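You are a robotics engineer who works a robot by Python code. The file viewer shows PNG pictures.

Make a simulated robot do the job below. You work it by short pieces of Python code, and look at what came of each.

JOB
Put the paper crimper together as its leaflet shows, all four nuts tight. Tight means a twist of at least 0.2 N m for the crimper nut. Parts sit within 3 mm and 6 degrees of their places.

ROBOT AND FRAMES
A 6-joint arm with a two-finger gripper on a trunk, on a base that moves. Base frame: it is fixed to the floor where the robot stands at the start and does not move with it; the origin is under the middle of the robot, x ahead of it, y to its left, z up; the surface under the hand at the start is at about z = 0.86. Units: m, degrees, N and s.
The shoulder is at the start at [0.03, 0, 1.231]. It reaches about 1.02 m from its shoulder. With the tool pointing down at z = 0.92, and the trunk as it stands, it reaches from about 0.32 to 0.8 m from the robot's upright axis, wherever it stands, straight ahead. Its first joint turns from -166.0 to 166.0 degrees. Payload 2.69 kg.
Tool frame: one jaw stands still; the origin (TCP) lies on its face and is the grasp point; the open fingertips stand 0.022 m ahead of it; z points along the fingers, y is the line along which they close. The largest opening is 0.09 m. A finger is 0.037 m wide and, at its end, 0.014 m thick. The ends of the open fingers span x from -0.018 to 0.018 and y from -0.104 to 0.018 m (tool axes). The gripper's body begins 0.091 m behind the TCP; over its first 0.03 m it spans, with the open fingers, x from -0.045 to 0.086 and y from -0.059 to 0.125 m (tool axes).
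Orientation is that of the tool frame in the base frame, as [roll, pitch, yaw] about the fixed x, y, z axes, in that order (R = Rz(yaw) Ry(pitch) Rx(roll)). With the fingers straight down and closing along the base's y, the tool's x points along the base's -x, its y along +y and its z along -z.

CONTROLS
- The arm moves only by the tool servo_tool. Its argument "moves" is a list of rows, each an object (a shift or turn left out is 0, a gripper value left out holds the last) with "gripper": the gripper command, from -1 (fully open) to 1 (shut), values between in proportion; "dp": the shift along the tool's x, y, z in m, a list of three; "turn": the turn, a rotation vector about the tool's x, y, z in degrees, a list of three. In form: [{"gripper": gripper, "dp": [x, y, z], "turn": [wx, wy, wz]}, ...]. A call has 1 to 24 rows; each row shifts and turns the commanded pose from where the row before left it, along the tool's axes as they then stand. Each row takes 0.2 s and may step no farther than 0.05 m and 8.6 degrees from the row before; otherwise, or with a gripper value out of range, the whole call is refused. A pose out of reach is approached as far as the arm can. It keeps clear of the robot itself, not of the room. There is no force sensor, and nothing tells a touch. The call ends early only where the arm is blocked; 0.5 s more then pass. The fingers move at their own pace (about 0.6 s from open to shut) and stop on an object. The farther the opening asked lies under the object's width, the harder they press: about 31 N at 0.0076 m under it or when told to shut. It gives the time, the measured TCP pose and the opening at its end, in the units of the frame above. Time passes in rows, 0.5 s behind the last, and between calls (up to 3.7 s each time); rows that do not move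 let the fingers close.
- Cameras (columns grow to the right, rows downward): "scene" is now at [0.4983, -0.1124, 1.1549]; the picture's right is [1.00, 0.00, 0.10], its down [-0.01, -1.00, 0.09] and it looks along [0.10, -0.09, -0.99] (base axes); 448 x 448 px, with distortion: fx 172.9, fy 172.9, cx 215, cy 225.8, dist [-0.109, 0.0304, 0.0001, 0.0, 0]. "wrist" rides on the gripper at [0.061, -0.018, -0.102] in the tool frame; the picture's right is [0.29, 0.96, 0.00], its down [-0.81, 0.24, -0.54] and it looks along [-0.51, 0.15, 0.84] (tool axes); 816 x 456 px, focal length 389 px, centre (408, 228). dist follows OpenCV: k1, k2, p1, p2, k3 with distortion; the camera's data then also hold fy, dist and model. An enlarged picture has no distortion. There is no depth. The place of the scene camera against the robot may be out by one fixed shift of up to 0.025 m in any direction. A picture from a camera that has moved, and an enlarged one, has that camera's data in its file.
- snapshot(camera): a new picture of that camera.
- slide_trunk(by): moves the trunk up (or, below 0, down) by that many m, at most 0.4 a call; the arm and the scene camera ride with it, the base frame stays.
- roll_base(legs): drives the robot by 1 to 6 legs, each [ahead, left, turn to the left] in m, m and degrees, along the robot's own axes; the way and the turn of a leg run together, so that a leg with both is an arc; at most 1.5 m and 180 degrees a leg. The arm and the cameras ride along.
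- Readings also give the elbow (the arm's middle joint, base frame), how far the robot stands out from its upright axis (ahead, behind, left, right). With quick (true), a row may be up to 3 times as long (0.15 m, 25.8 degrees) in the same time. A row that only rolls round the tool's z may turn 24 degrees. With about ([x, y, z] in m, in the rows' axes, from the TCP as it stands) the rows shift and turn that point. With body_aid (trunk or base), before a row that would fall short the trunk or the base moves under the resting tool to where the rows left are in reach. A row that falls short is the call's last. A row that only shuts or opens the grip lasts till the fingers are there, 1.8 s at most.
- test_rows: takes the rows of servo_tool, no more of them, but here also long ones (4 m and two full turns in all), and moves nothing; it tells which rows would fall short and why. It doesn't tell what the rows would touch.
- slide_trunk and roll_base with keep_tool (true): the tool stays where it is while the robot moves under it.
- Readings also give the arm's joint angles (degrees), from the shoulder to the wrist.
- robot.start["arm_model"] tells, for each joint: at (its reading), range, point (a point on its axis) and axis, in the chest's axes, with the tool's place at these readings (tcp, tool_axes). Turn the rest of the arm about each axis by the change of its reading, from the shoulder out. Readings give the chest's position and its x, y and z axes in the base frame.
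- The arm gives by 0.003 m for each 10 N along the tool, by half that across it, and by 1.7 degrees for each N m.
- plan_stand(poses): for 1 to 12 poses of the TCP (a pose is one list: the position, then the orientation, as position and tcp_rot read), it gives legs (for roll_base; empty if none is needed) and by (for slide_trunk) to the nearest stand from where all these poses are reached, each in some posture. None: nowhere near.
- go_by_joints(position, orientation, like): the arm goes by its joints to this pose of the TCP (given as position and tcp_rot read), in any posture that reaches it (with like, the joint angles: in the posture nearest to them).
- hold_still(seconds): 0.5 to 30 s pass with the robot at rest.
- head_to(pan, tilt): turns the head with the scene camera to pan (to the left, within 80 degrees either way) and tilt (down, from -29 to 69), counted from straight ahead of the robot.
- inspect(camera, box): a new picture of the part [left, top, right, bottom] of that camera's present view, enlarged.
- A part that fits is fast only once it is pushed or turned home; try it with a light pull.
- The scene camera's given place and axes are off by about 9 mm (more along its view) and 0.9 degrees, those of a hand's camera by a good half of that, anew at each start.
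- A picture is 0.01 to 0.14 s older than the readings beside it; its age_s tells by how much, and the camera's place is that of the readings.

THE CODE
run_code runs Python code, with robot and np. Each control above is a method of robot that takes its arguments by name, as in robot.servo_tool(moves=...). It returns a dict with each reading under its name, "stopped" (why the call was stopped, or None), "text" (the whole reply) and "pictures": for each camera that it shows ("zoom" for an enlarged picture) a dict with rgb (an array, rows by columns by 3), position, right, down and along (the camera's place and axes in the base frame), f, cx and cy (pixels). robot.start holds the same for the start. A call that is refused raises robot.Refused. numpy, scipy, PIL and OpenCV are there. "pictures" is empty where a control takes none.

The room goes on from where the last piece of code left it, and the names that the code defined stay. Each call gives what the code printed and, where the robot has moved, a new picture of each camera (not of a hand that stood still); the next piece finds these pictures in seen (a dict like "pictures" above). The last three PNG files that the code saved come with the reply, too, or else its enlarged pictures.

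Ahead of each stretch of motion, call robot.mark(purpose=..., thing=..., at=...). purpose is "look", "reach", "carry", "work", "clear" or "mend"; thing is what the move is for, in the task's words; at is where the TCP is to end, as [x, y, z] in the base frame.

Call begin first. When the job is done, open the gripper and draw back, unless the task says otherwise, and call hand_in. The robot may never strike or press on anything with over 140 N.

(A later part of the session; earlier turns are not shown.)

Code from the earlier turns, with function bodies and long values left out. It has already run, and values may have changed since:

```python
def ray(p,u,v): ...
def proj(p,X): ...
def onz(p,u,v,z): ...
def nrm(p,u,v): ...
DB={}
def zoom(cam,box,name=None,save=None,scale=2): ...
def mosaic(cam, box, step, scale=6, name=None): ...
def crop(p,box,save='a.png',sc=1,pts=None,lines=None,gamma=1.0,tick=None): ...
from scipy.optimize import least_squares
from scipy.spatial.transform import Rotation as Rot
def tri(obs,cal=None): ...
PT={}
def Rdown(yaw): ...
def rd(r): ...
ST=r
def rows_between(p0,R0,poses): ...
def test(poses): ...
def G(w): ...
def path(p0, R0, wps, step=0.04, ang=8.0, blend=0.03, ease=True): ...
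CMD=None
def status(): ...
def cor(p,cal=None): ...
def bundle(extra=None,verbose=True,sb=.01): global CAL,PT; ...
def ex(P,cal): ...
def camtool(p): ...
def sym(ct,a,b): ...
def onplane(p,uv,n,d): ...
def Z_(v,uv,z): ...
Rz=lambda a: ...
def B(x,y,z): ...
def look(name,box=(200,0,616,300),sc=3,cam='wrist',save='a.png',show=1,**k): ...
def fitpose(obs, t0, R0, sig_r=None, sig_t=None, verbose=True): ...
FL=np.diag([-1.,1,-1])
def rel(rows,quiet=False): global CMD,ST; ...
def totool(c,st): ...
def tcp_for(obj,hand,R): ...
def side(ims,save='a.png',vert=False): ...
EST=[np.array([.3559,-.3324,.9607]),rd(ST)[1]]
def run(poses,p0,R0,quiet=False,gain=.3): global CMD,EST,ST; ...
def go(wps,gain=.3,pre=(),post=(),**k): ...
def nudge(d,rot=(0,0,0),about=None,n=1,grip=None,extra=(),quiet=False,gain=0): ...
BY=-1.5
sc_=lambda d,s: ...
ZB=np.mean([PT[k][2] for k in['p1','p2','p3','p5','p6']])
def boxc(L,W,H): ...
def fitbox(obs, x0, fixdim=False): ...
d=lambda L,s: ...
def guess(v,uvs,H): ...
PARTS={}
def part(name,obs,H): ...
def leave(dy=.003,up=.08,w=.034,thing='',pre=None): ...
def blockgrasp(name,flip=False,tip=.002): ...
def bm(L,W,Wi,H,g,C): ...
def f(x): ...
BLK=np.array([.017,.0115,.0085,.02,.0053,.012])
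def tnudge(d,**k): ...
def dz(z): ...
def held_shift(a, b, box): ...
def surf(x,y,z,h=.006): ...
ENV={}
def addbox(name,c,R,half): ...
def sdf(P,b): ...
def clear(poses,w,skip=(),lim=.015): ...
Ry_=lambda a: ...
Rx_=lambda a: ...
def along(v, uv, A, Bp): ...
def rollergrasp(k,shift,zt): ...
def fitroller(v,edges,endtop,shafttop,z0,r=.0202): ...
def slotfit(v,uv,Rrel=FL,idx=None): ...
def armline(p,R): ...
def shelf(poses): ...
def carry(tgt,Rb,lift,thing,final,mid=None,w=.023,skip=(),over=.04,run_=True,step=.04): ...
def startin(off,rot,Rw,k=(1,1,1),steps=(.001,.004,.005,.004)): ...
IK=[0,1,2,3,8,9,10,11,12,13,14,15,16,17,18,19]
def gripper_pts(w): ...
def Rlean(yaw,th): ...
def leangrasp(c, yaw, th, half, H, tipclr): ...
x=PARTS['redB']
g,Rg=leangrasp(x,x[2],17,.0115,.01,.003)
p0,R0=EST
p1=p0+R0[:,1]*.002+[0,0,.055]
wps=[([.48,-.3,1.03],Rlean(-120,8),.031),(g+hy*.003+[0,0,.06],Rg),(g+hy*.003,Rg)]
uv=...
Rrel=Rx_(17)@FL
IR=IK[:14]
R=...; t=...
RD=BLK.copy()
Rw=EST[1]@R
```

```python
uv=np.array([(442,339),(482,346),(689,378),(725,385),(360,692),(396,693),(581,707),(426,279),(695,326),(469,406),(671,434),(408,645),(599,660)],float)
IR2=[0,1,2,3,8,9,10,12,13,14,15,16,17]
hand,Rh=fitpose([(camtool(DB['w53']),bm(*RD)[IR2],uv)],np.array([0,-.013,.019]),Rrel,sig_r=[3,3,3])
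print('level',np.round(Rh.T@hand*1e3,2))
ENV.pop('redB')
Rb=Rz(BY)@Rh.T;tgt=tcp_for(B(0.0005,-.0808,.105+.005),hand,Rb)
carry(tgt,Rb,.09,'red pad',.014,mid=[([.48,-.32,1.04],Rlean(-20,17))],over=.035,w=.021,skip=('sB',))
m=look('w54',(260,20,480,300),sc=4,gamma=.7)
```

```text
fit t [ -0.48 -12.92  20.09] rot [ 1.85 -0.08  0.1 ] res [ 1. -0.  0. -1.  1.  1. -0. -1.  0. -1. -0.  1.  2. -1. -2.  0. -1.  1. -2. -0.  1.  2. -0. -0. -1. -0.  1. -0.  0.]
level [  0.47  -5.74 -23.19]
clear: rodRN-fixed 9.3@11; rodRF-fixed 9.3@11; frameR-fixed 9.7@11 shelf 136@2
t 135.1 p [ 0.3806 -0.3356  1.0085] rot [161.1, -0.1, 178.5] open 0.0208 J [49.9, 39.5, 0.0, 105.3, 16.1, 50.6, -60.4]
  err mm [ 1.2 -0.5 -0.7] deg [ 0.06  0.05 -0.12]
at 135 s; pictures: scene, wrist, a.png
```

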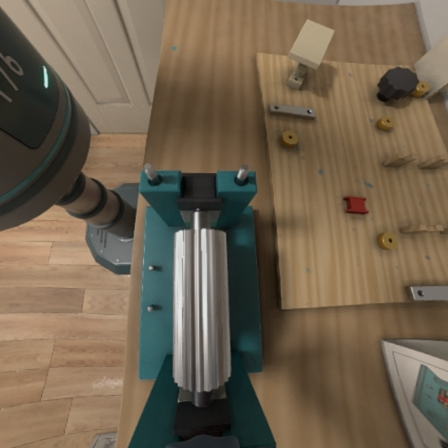

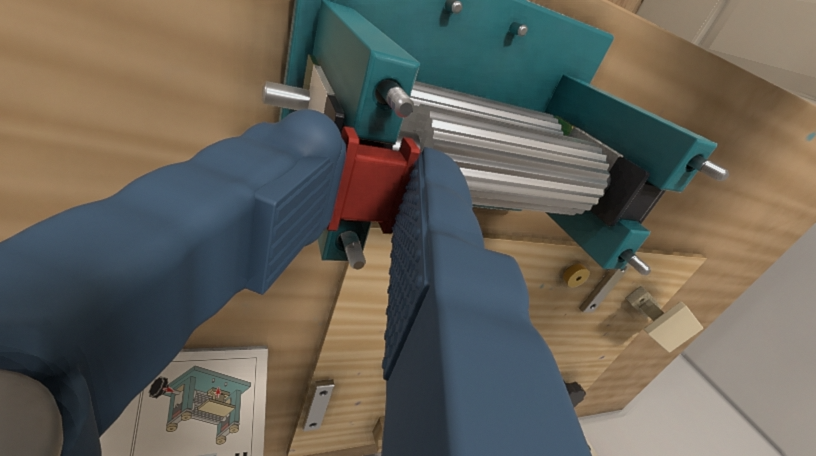

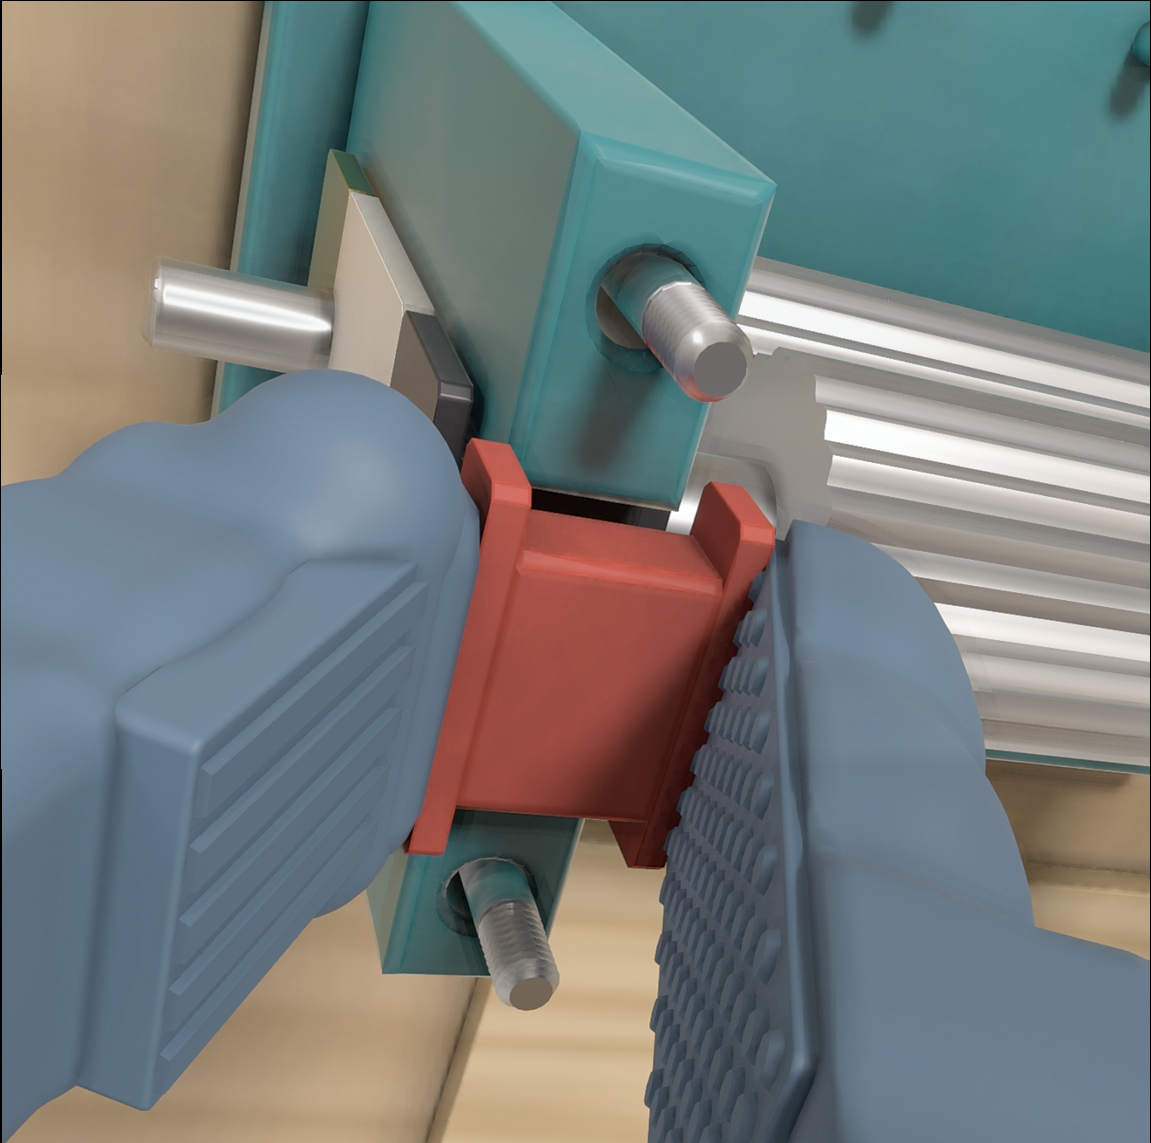

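```python
Mf=np.array([[-39.8,-7.8,-.7],[-39.8,7.8,-.7],[39.7,-7.7,-.3],[39.7,7.7,-.3],[-29,0,0],[29,0,0],[-12.5,7.7,-.3],[12.5,-7.7,-.3]])/1e3
Rrel=EST[1].T@Rz(BY)
off,rot,Rw=slotfit('w54',[(581,130),(776,184),(383,973),(647,308),(488,896),(678,509)],Rrel,idx=[0,1,2,4,5,6])
```

```text
fit t [ -0.44 -13.32  22.21] rot [-0.06  0.1   0.06] res [ 2.  1. -0. -1.  3.  1. -1. -4. -2. -2. -1.  3. -0.  1.  0.]
offset [-0.04  0.31 -2.14] rot [0.05 0.1  0.01]
at 135 s; pictures: none, as the robot has not moved
```

```python
startin(off,rot,Rw,k=(0,0,1),steps=(.003,.005,.004))
m=look('w55',(260,20,480,300),sc=4,show=.7,gamma=.7)
print(held_shift('w54','w55',(440,620,700,800)))
```

```text
t 136.3 p [ 0.3806 -0.3367  0.9967] rot [161.1, -0.1, 178.5] open 0.0208 J [49.9, 41.0, 0.0, 105.0, 16.4, 49.6, -60.8]
  err mm [ 0.9 -1.7 -0.3] deg [ 0.04  0.04 -0.1 ]
(0, 0, 0.99)
at 136 s; pictures: scene, wrist, a.png
```

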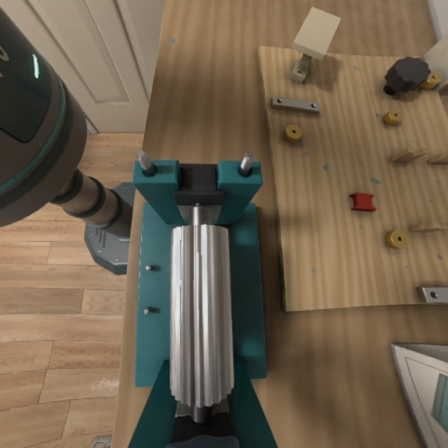

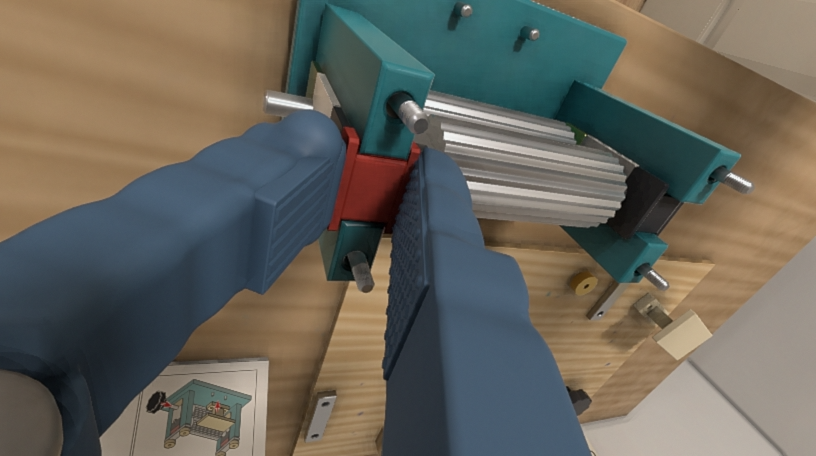

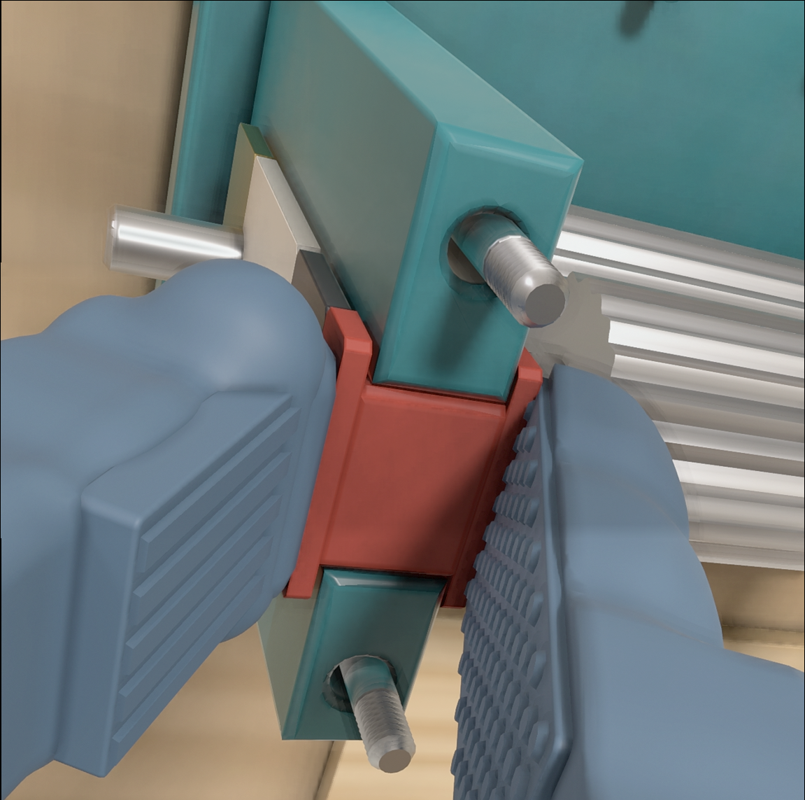

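```python
addbox('redR',B(0,-.08,.1),Rz(BY),[.017,.0115,.005])
x=PARTS['redA'];g,Rg=leangrasp(x,x[2],17,.0115,.01,.002);hy=Rz(x[2])[:,1]
p0,R0=EST;p1=p0+[0,.002,.045]
wps=[([.48,-.27,1.03],Rlean(-3,17),.031),(g+hy*.003+[0,0,.06],Rg),(g+hy*.003,Rg)]
ps=path(p1,R0,wps,blend=.04);print(g,len(ps),clear(ps,.031,lim=.015),shelf(ps))
robot.mark(purpose='clear',thing='red pad',at=p1.tolist())
run([(p0,R0,G(.03)),(p0+[0,.002,.008],R0),(p1,R0)],p0,R0,gain=0,quiet=True)
robot.mark(purpose='reach',thing='second red pad',at=g.tolist())
go(wps,blend=.04)
m=look('w56',(260,60,480,300),sc=4,gamma=.7)
```

```text
[ 0.615  -0.1569  0.8935] 11 board-moving 0.9@10; board-fixed 2.0@10; redA-fixed 3.1@10; redA-moving 4.9@10; bench-moving 7.5@10; bench-fixed 8.6@10; n2-moving 10.6@10 shelf 132@8
t 140.6 p [ 0.6168 -0.1539  0.8972] rot [163.3, 0.0, 174.8] open 0.03 J [21.1, 58.7, 0.0, 85.7, 24.0, 42.7, -34.7]
  err mm [1.5 0.  3.7] deg [-0.3   0.03 -0.04]
at 141 s; pictures: scene, wrist, a.png
```

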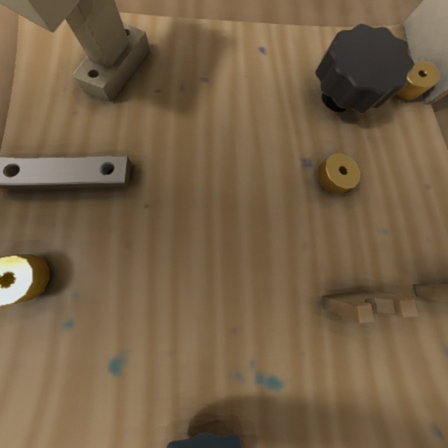

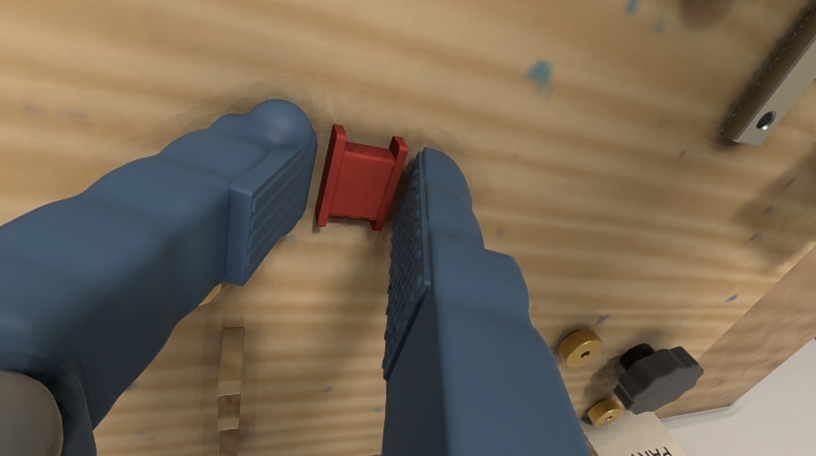

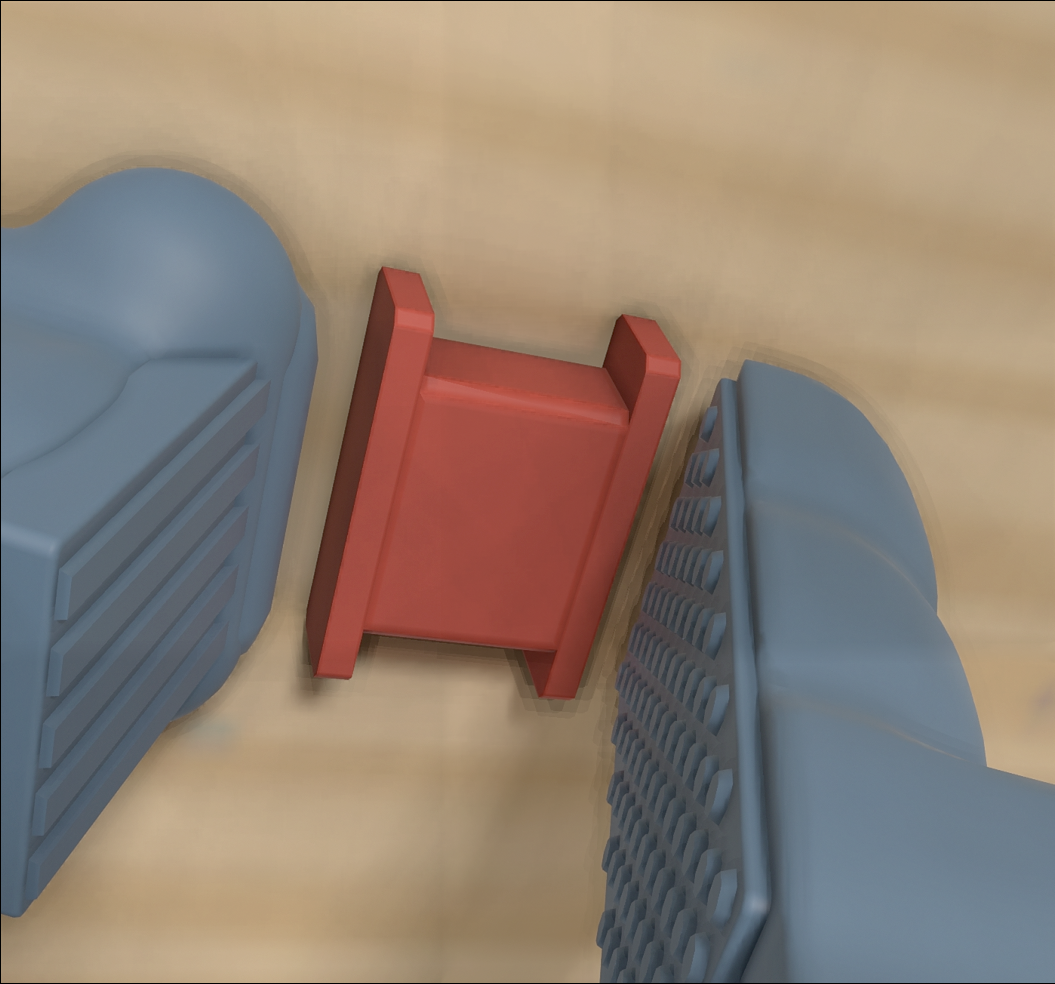

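```python
uv=np.array([(394,324),(433,331),(644,370),(680,377),(314,675),(351,678),(539,696),(574,698),(382,267),(656,320),(421,395),(624,429),(363,631),(557,650)],float)
Rrel=Rx_(17)@FL
t,R=fitpose([(camtool(DB['w56']),bm(*RD)[IR],uv)],np.array([0,-.018,.02]),Rrel,sig_r=[.3,.3,1])
print('level axes',np.round(R.T@t*1e3,2),'cmd z',CMD[0][2]-ZB)
look('s56',(0,0,448,330),sc=4,cam='scene',save=None);look('w56f',(540,280,760,456),sc=4,save='a.png');
```

```text
fit t [ -1.09 -16.37  21.32] rot [-0.06  0.1   0.52] res [-0.  1.  1.  1.  1.  1. -1.  0.  1.  0.  0.  1.  2. -0. -1.  1. -0. -0. -1.  1. -2. -2.  3. -2. -0. -1. -1.  0. -0.  1.  1.]
level axes [  1.28  -9.44 -25.16] cmd z 0.022932113599722803
at 141 s; pictures: a.png
```

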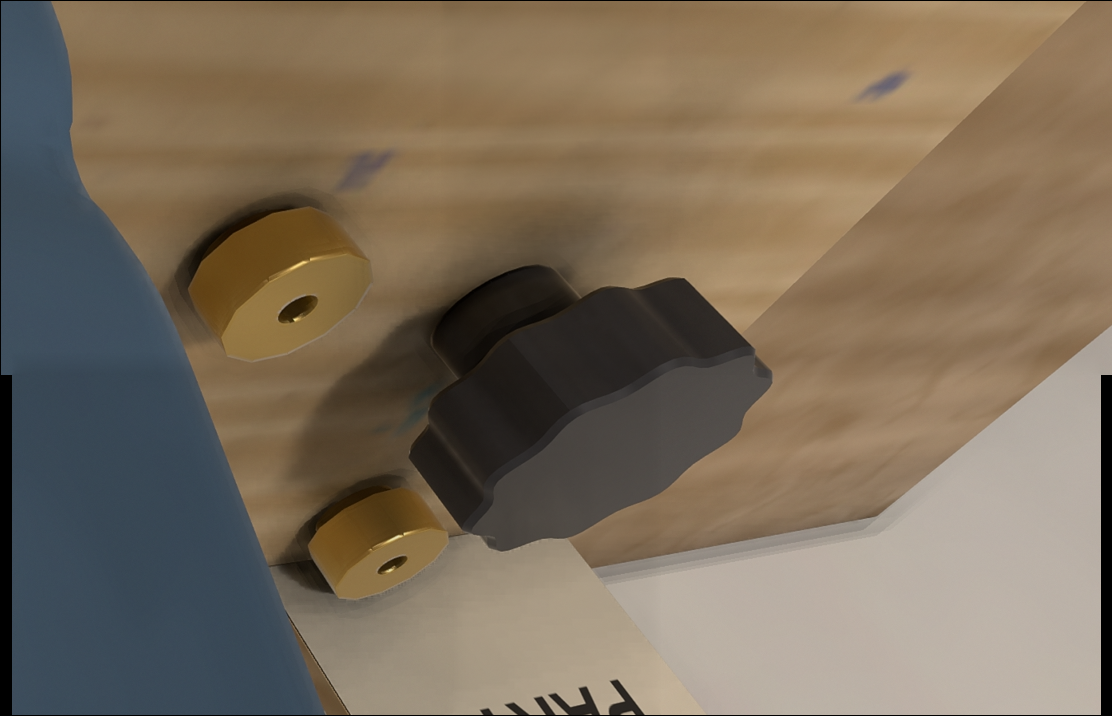

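```python
Rw=EST[1]@R
nudge(Rw@np.array([.001,-.0025,.0004]),(0,0,-.5),grip=G(.0265),extra=[dz(0),([0,0,0],1)])
m=look('w57',(260,60,480,300),sc=4,gamma=.7)
```

```text
t 141.4 p [ 0.6165 -0.1575  0.8942] rot [162.8, 0.0, 174.5] open 0.0208 J [21.5, 59.1, 0.0, 85.2, 24.5, 43.0, -35.1]
  err mm [ 0.  -1.  -0.8] deg [ 0.29 -0.03  0.17]
at 141 s; pictures: scene, wrist, a.png
```

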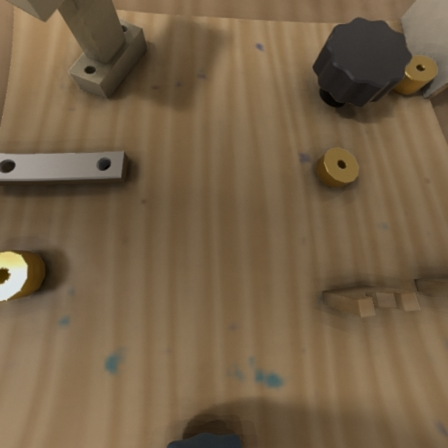

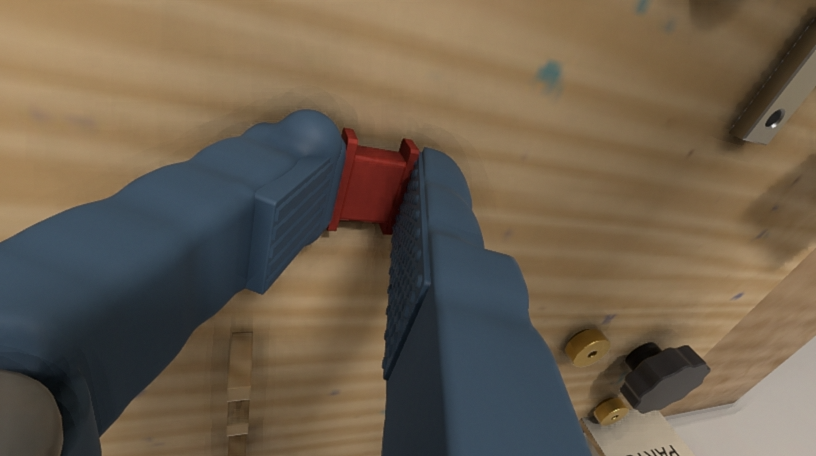

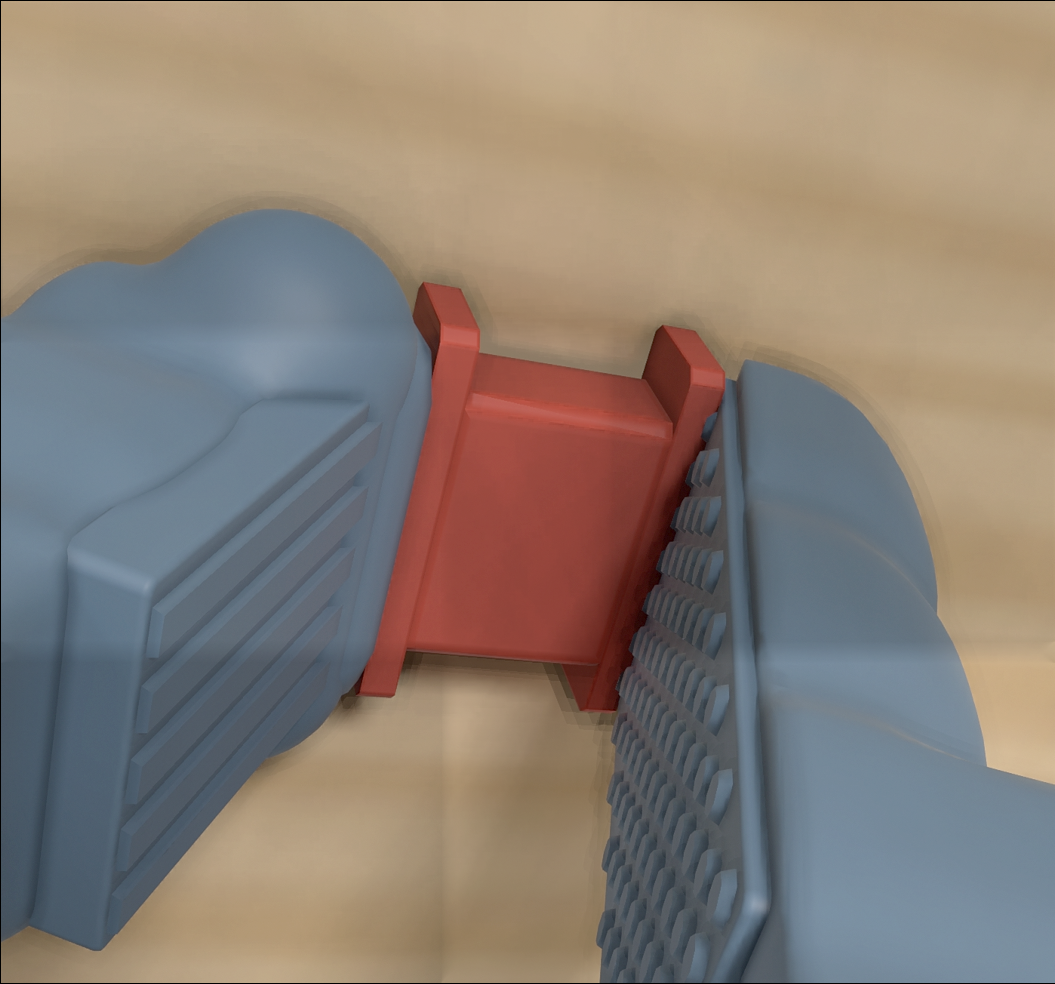

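```python
uv=np.array([(440,343),(478,350),(689,382),(724,388),(360,695),(395,696),(581,710),(424,282),(694,330),(466,410),(669,437),(406,649),(599,665)],float)
hand,Rh=fitpose([(camtool(DB['w57']),bm(*RD)[IR2],uv)],np.array([0,-.013,.019]),Rrel,sig_r=[3,3,3])
ENV.pop('redA')
Rb=Rz(BY)@Rh.T;tgt=tcp_for(B(0.001,.08,.105+.005),hand,Rb)
carry(tgt,Rb,.09,'second red pad',.014,mid=[([.48,-.17,1.04],Rlean(-3,18))],over=.035,w=.021)
m=look('w58',(260,20,480,300),sc=4,gamma=.7)
```

```text
fit t [ -0.65 -12.87  19.8 ] rot [ 1.29  0.09 -0.13] res [-0. -1.  2. -1. -0.  0. -1.  0. -1. -0. -0.  1.  2. -1. -1.  1. -0.  1. -1. -0.  2.  2.  0. -0. -1. -2.  1.  0. -0.]
clear: rodLF-fixed 9.6@10; frameL-fixed 9.8@10 shelf 116@2
t 144.8 p [ 0.3836 -0.1755  1.0069] rot [161.3, 0.2, 178.6] open 0.0208 J [35.6, 30.6, 0.0, 125.5, 26.1, 37.3, -57.0]
  err mm [-0.3 -1.4 -1.9] deg [ 0.4  -0.17  0.25]
at 145 s; pictures: scene, wrist, a.png
```

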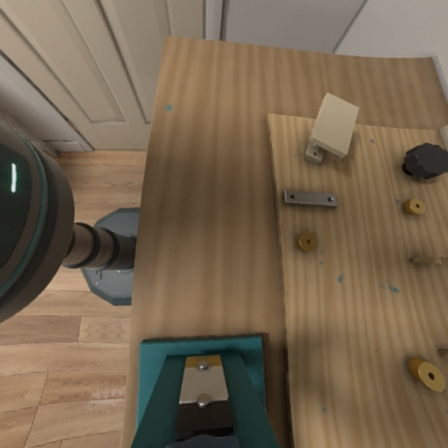

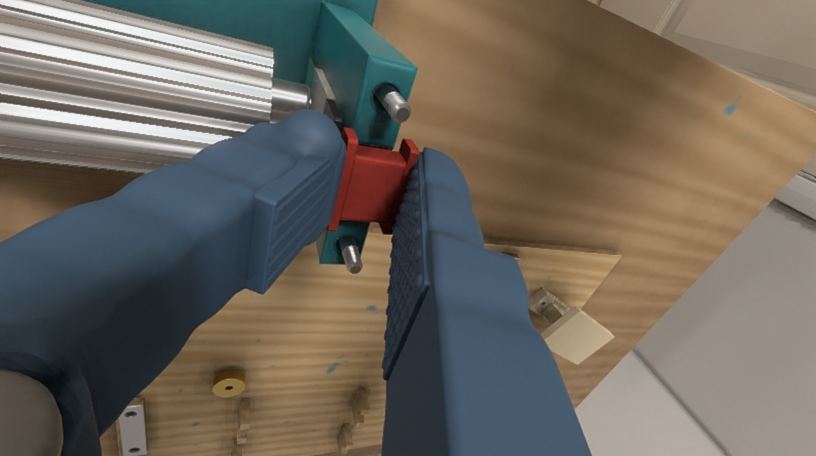

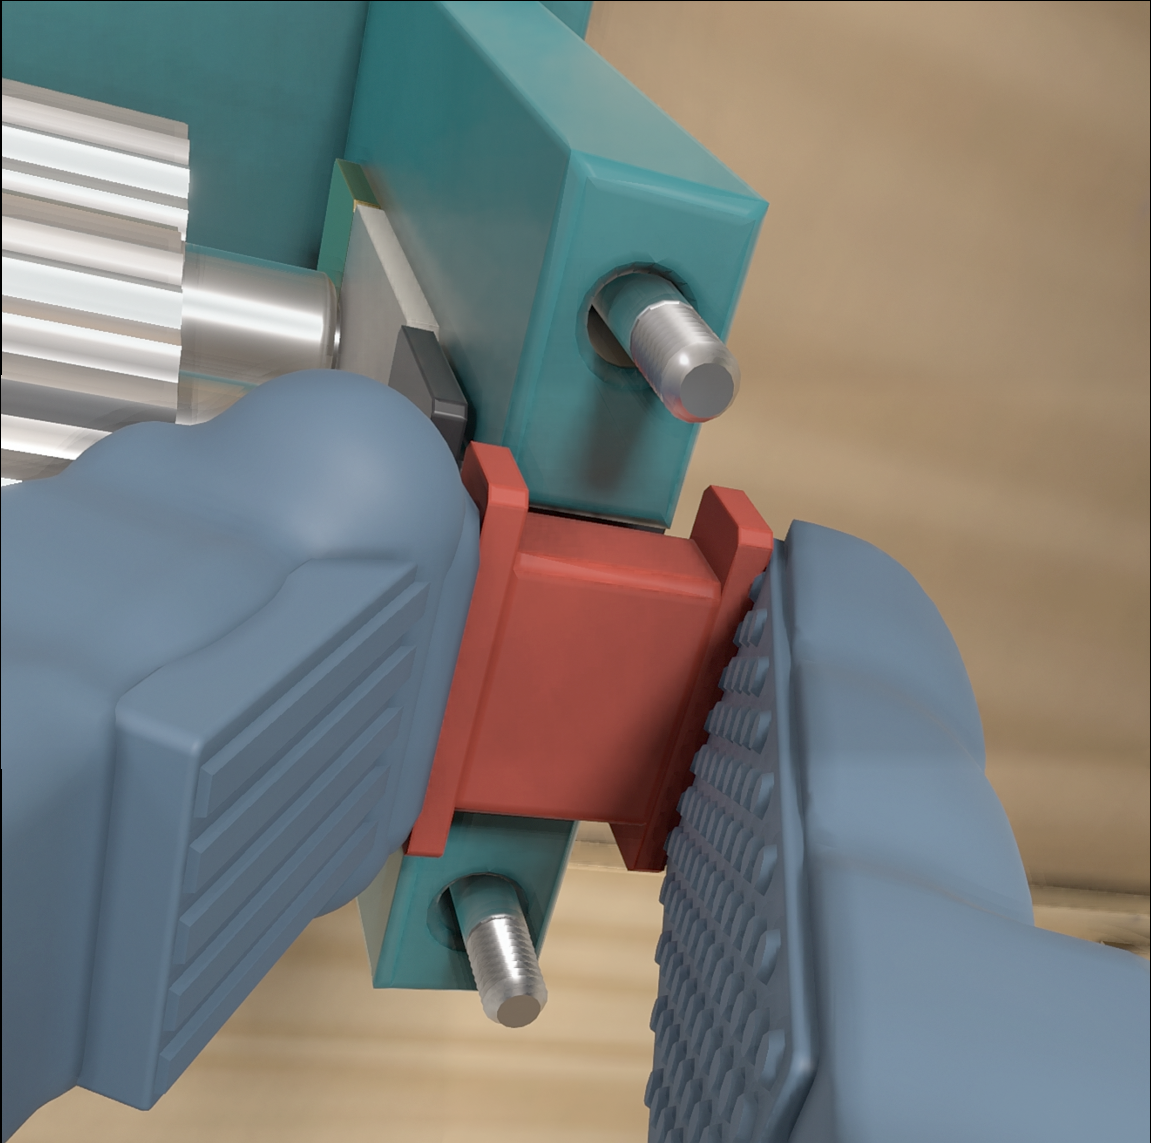

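```python
Rrel=EST[1].T@Rz(BY)
off,rot,Rw=slotfit('w58',[(570,150),(769,203),(373,987),(636,326),(478,912),(668,527)],Rrel,idx=[0,1,2,4,5,6])
if np.abs(off[:2]).max()<.004 and -.007<off[2]<-.0008:
    startin(off,rot,Rw,k=(0,0,1),steps=(.002,-off[2]+.0037,.004))
    m=look('w59',(260,20,480,300),sc=4,show=.7,gamma=.7)
    print(held_shift('w58','w59',(440,620,700,800)))
```

```text
fit t [ -1.69 -13.8   20.91] rot [-0.08  0.21  0.35] res [ 2.  0. -2. -0.  2.  2. -0. -3. -2. -2. -0.  4. -0.  1.  0.]
offset [ 1.04 -0.53 -1.34] rot [-0.04  0.35 -0.34]
t 146.1 p [ 0.3854 -0.1762  0.9969] rot [161.9, 0.2, 178.1] open 0.0208 J [35.4, 31.9, 0.0, 125.6, 26.8, 35.5, -57.2]
  err mm [ 0.5 -1.1 -0.3] deg [-0.32 -0.1   0.01]
(0, 0, 0.98)
at 146 s; pictures: scene, wrist, a.png
```

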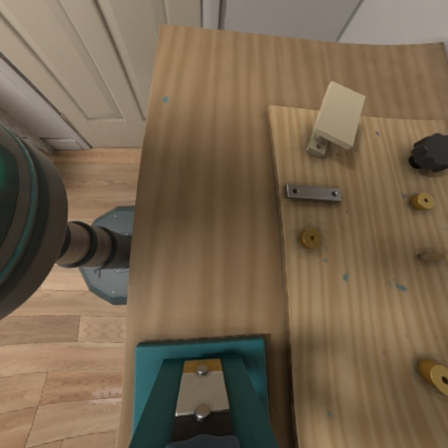

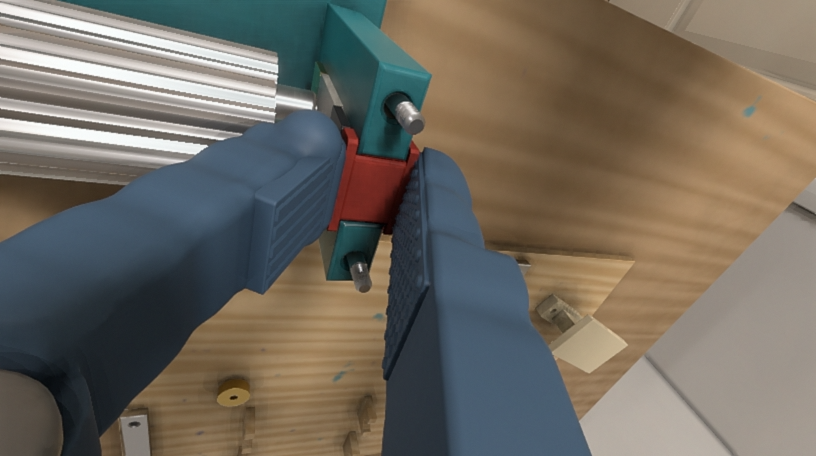

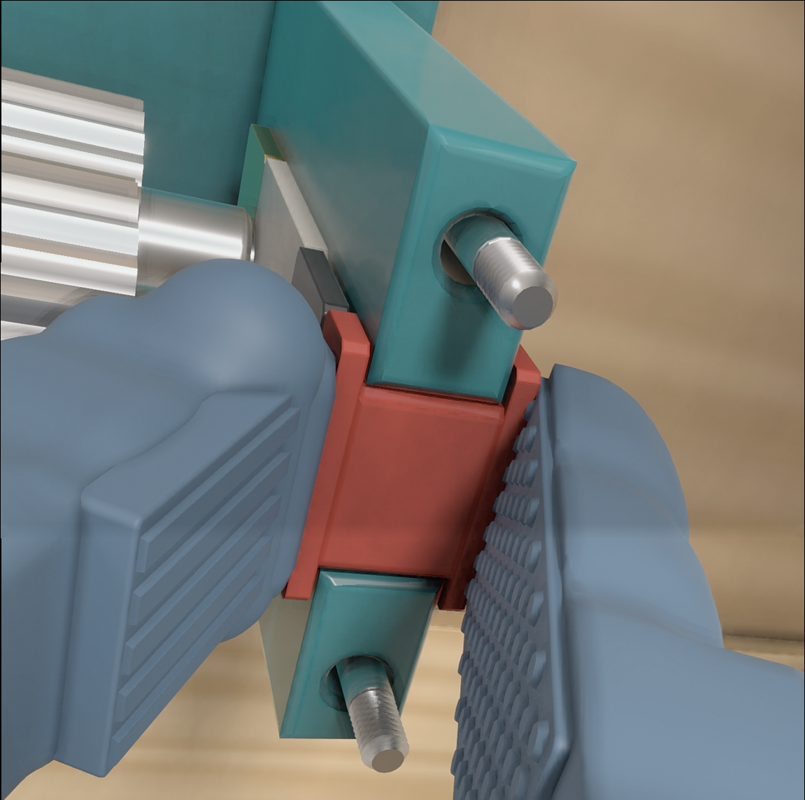

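```python
addbox('redL',B(0,.08,.1),Rz(BY),[.017,.0115,.005])
def strapgrasp(k,tipclr):
    c=(PT[k+'f']+PT[k+'n'])/2;u=PT[k+'f']-PT[k+'n'];a=np.degrees(np.arctan2(u[1],u[0]))-90
    g,R=leangrasp(c,a,10.5,.04,.008,tipclr);return g,R,Rz(a)[:,1]
g,Rg,hy=strapgrasp('sA',.004)
p0,R0=EST;p1=p0+[0,.002,.045]
wps=[([.47,-.1,1.03],Rlean(-45,13),.09),(g+hy*.004+[0,0,.07],Rg),(g+hy*.004,Rg)]
ps=path(p1,R0,wps,blend=.04);print(g,len(ps),clear(ps[:3],.04,lim=.015),'|',clear(ps[2:],.0927,lim=.015),shelf(ps))
```

```text
[0.5807 0.0038 0.8963] 15 rodLF-moving 14.7@2 | sA-fixed 3.9@12; board-fixed 4.0@12; rodLF-moving 9.5@3; board-moving 9.6@12; sA-moving 10.3@12; bench-fixed 10.6@12 shelf 173@12
at 146 s; pictures: none, as the robot has not moved
```

```python
wps[0]=([.47,-.1,1.042],Rlean(-45,13),.09)
robot.mark(purpose='clear',thing='second red pad',at=p1.tolist())
run([(p0+[0,0,.0005],R0,G(.0255)),(p0+[0,.002,.008],R0),(p1,R0)],p0,R0,gain=0,quiet=True)
robot.mark(purpose='reach',thing='top strap',at=g.tolist())
go(wps,blend=.04)
m=look('w60',(20,40,480,260),sc=3.5,gamma=.8)
```

```text
t 151.4 p [0.5845 0.0025 0.8949] rot [169.4, 0.1, 85.6] open 0.0898 J [-0.9, 49.4, 0.0, 109.3, -5.7, 10.7, 100.7]
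  err mm [-0.1 -1.  -1.4] deg [-0.11 -0.09  0.33]
at 151 s; pictures: scene, wrist, a.png
```

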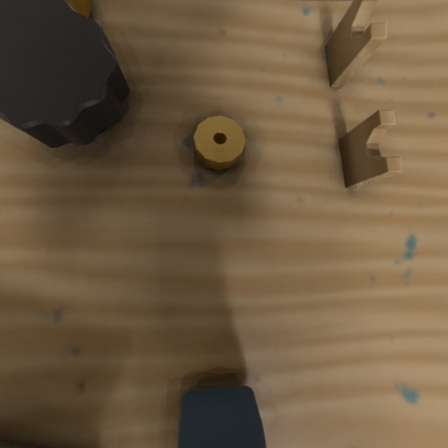

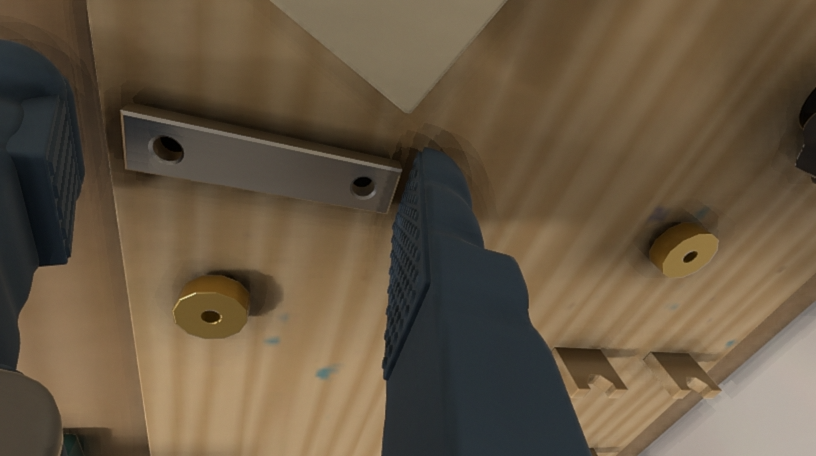

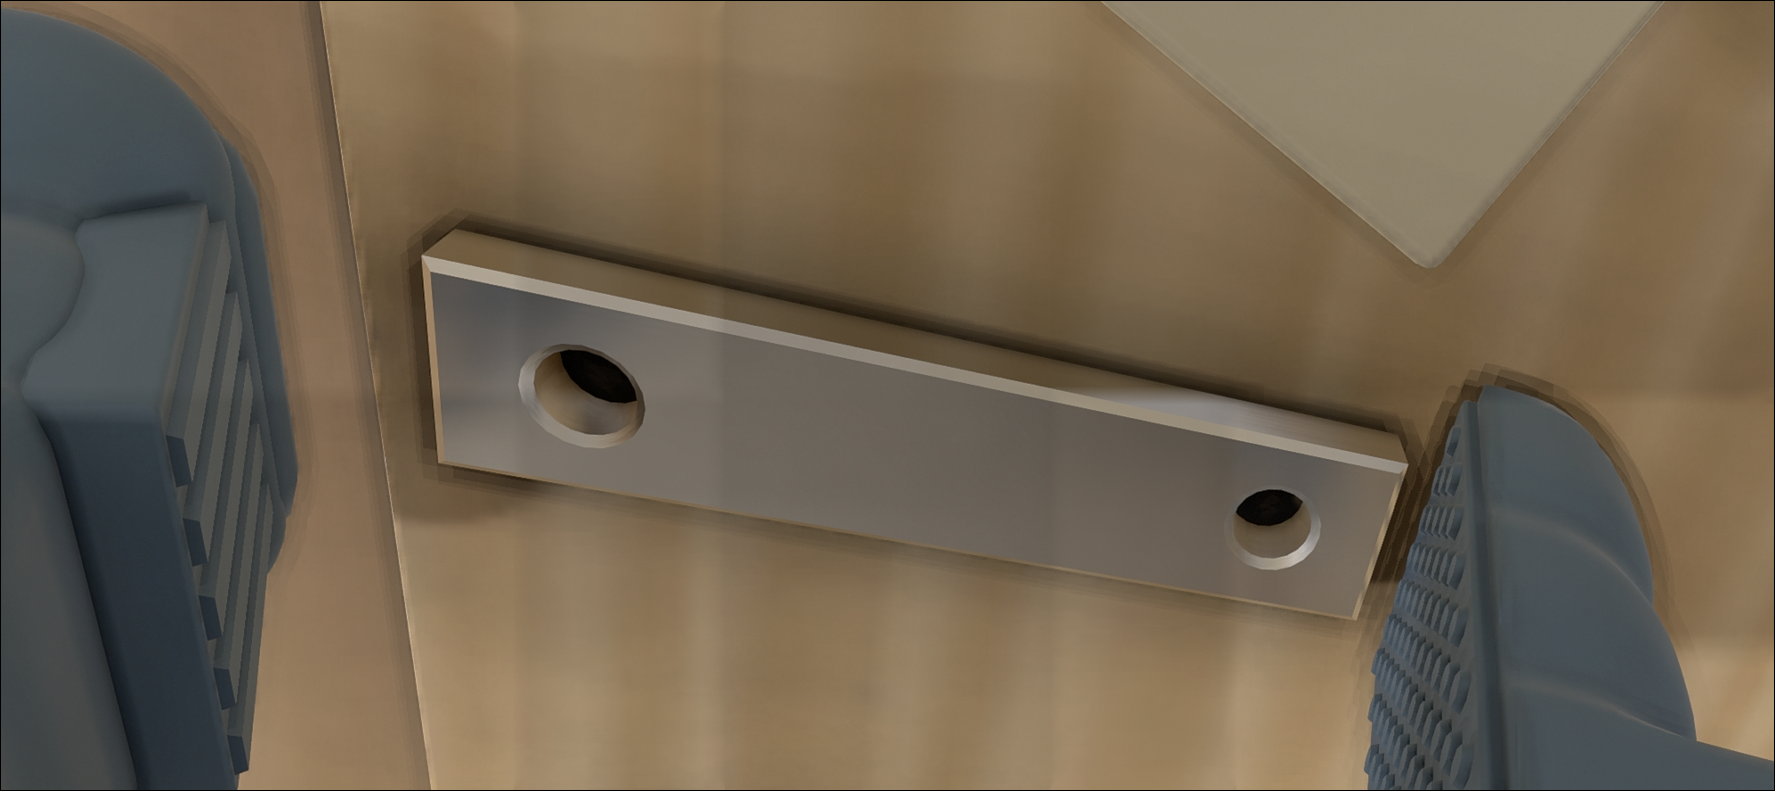

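```python
def sm(L,W,H): return np.array([[-W,-L,H-.0007],[-W,L,H-.0007],[W,-L,H-.0007],[W,L,H-.0007],[-W,-L,.0007],[-W,L,.0007],[0,-.029,H],[0,.029,H]])
uv=np.array([(423,256),(1408,464),(439,462),(1357,619),(455,228),(1398,435),(581,396),(1272,528)],float)
ct=camtool(DB['w60']);Rrel=Rx_(10.5)@FL
def f(x): return np.r_[(proj(ct,sm(*x[6:])@(Rot.from_rotvec(x[3:6]).as_matrix()@Rrel).T+x[:3])-uv).ravel(),x[3:5]/np.radians(.15)]
s=least_squares(f,[0,-.045,.018,0,0,0,.04,.009,.008],x_scale=.001);print(np.round(s.x[:3]*1e3,2),np.degrees(s.x[3:6]),s.x[6:]*1e3,np.round(s.fun))
SM=sm(*s.x[6:]);t=s.x[:3];R=Rot.from_rotvec(s.x[3:6]).as_matrix()@Rrel;print('level',np.round(R.T@t*1e3,2))
hp=[onplane(ct,q,R[:,2],R[:,2]@t+.0073) for q in[(533,384),(633,408)]];print('hole dia',np.linalg.norm(hp[0]-hp[1]))
print('jaw tip corners',sym(ct,(232,160),(296,490)),'pad rear',sym(ct,(163,415),(238,770)))
```

```text
[ -0.95 -42.77  16.27] [-0.0078  0.0305  0.4132] [39.8685  8.9186  7.763 ] [-1. -1. -0.  0. -0. -0. -1.  1.  1.  1. -0. -0.  1. -0.  1. -1. -0.  0.]
level [  1.27 -39.08 -23.79]
hole dia 0.00727247292242049
jaw tip corners (array([ 13.4714, -90.2014,  -1.6981]), array([ 5.6369, -0.8818, -6.4431,  1.0079])) pad rear (array([ 12.3687, -72.057 , -33.7615]), array([ 1.174 , -0.2392, -1.3785,  0.2809]))
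at 151 s; pictures: none, as the robot has not moved
```

```python
Rw=EST[1]@R
nudge(Rw@np.array([.0012,-.0022,-.001]),(0,0,-.41),about=EST[0]+EST[1]@t,grip=G(.086),extra=[dz(0),([0,0,0],1)])
m=look('w61',(20,40,480,260),sc=3.5,gamma=.8)
```

```text
t 152.8 p [0.5816 0.003  0.8941] rot [169.8, 0.0, 85.2] open 0.0776 J [-0.7, 49.4, 0.0, 109.4, -5.8, 11.0, 101.2]
  err mm [-0.7  1.1 -0.8] deg [0.06 0.33 0.24]
at 153 s; pictures: scene, wrist, a.png
```

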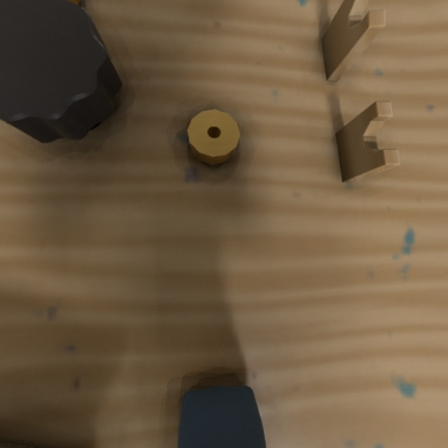

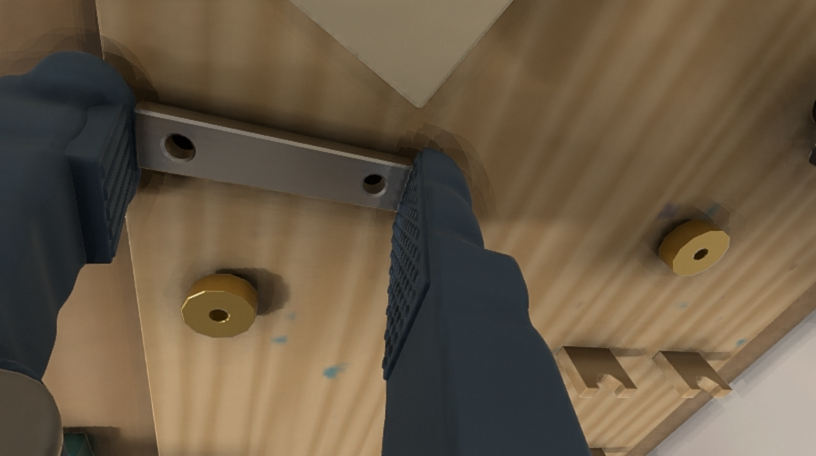

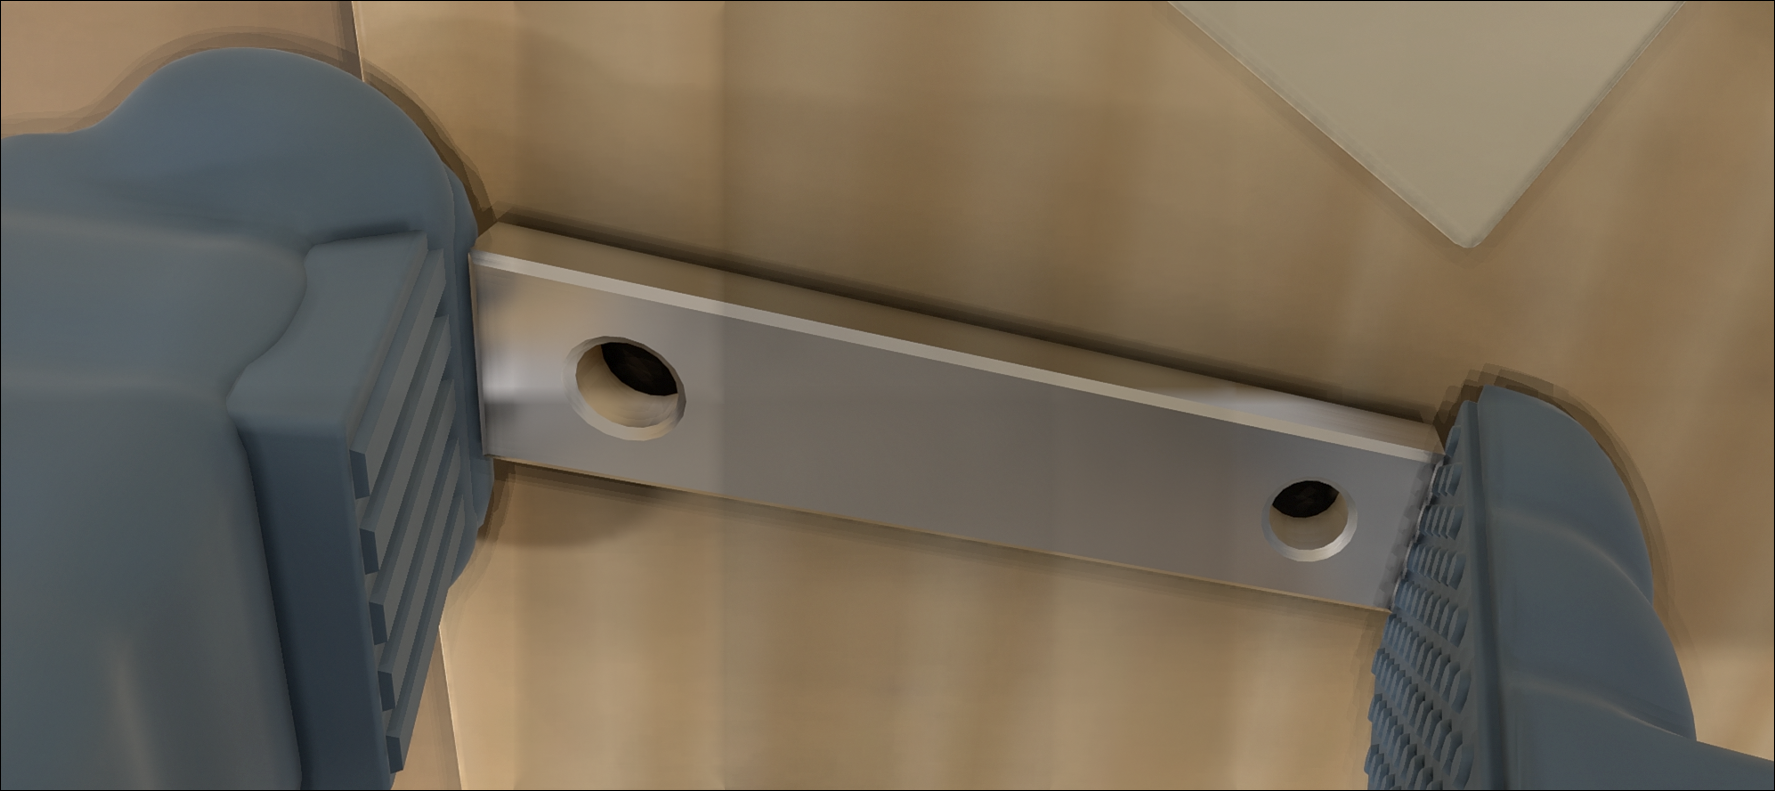

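```python
uv=np.array([(470,250),(1443,455),(484,455),(1392,612),(499,221),(1434,425),(625,388),(1309,520)],float)
hand,Rh=fitpose([(camtool(DB['w61']),SM,uv)],np.array([0,-.04,.016]),Rrel,sig_r=[2,2,2])
ENV.pop('sA')
Rb=Rz(BY-90)@Rh.T;tgt=tcp_for(B(0.0005,.08,.1215+.004),hand,Rb)
robot.mark(purpose='carry',thing='top strap',at=(tgt-[0,0,.02]).tolist())
nudge([0,0,.02],n=2)
m=look('w62',(20,40,480,260),sc=3.5,show=.5)
sh=held_shift('w61','w62',(540,300,1380,520));print(sh,ST['opening'])
if abs(sh[0])+abs(sh[1])<=6 and ST['opening']>.075:
    carry(tgt,Rb,.06,'top strap',.02,mid=[([.49,-.1,1.045],Rb)],over=.025,w=.08)
    m=look('w63',(60,40,480,260),sc=4,gamma=.8)
```

```text
fit t [  0.58 -39.67  16.89] rot [-0.46  0.59  0.08] res [-2. -1.  1.  0.  0. -1. -1. -1.  1.  2. -1.  1.  0.  1.  0. -1. -0.  0.  0.]
t 153.7 p [0.5809 0.0005 0.914 ] rot [169.4, 0.1, 85.1] open 0.0776 J [-0.7, 46.8, 0.0, 110.4, -5.4, 12.0, 100.7]
  err mm [-1.4 -1.4 -0.9] deg [-0.08 -0.06  0.14]
(82, 17, 0.52) 0.0776
at 154 s; pictures: scene, wrist, a.png
```

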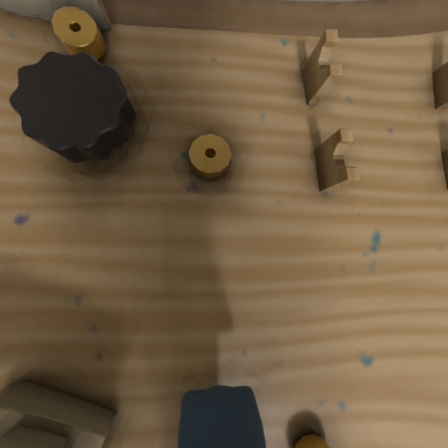

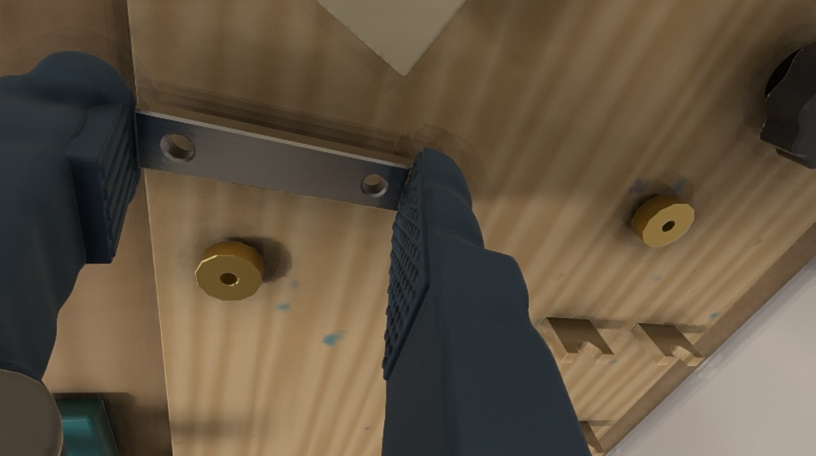

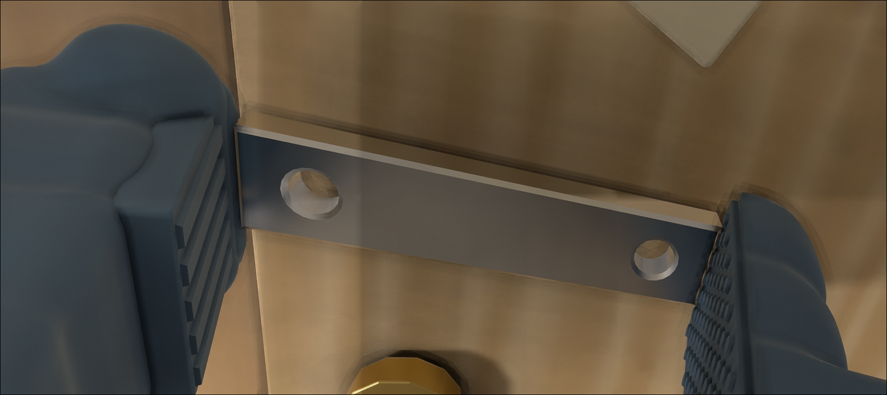

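```python
carry(tgt,Rb,.06,'top strap',.02,mid=[([.49,-.1,1.045],Rb)],over=.025,w=.08)
m=look('w63',(60,40,480,260),sc=4,gamma=.8)
```

```text
clear:  shelf 170@1
t 156.6 p [ 0.4204 -0.1808  1.0236] rot [169.9, 0.5, 88.6] open 0.0776 J [27.0, 23.9, 0.0, 132.2, 15.4, 14.9, 49.9]
  err mm [ 0.4  0.6 -1.5] deg [ 0.09 -0.07  0.13]
at 157 s; pictures: scene, wrist, a.png
```

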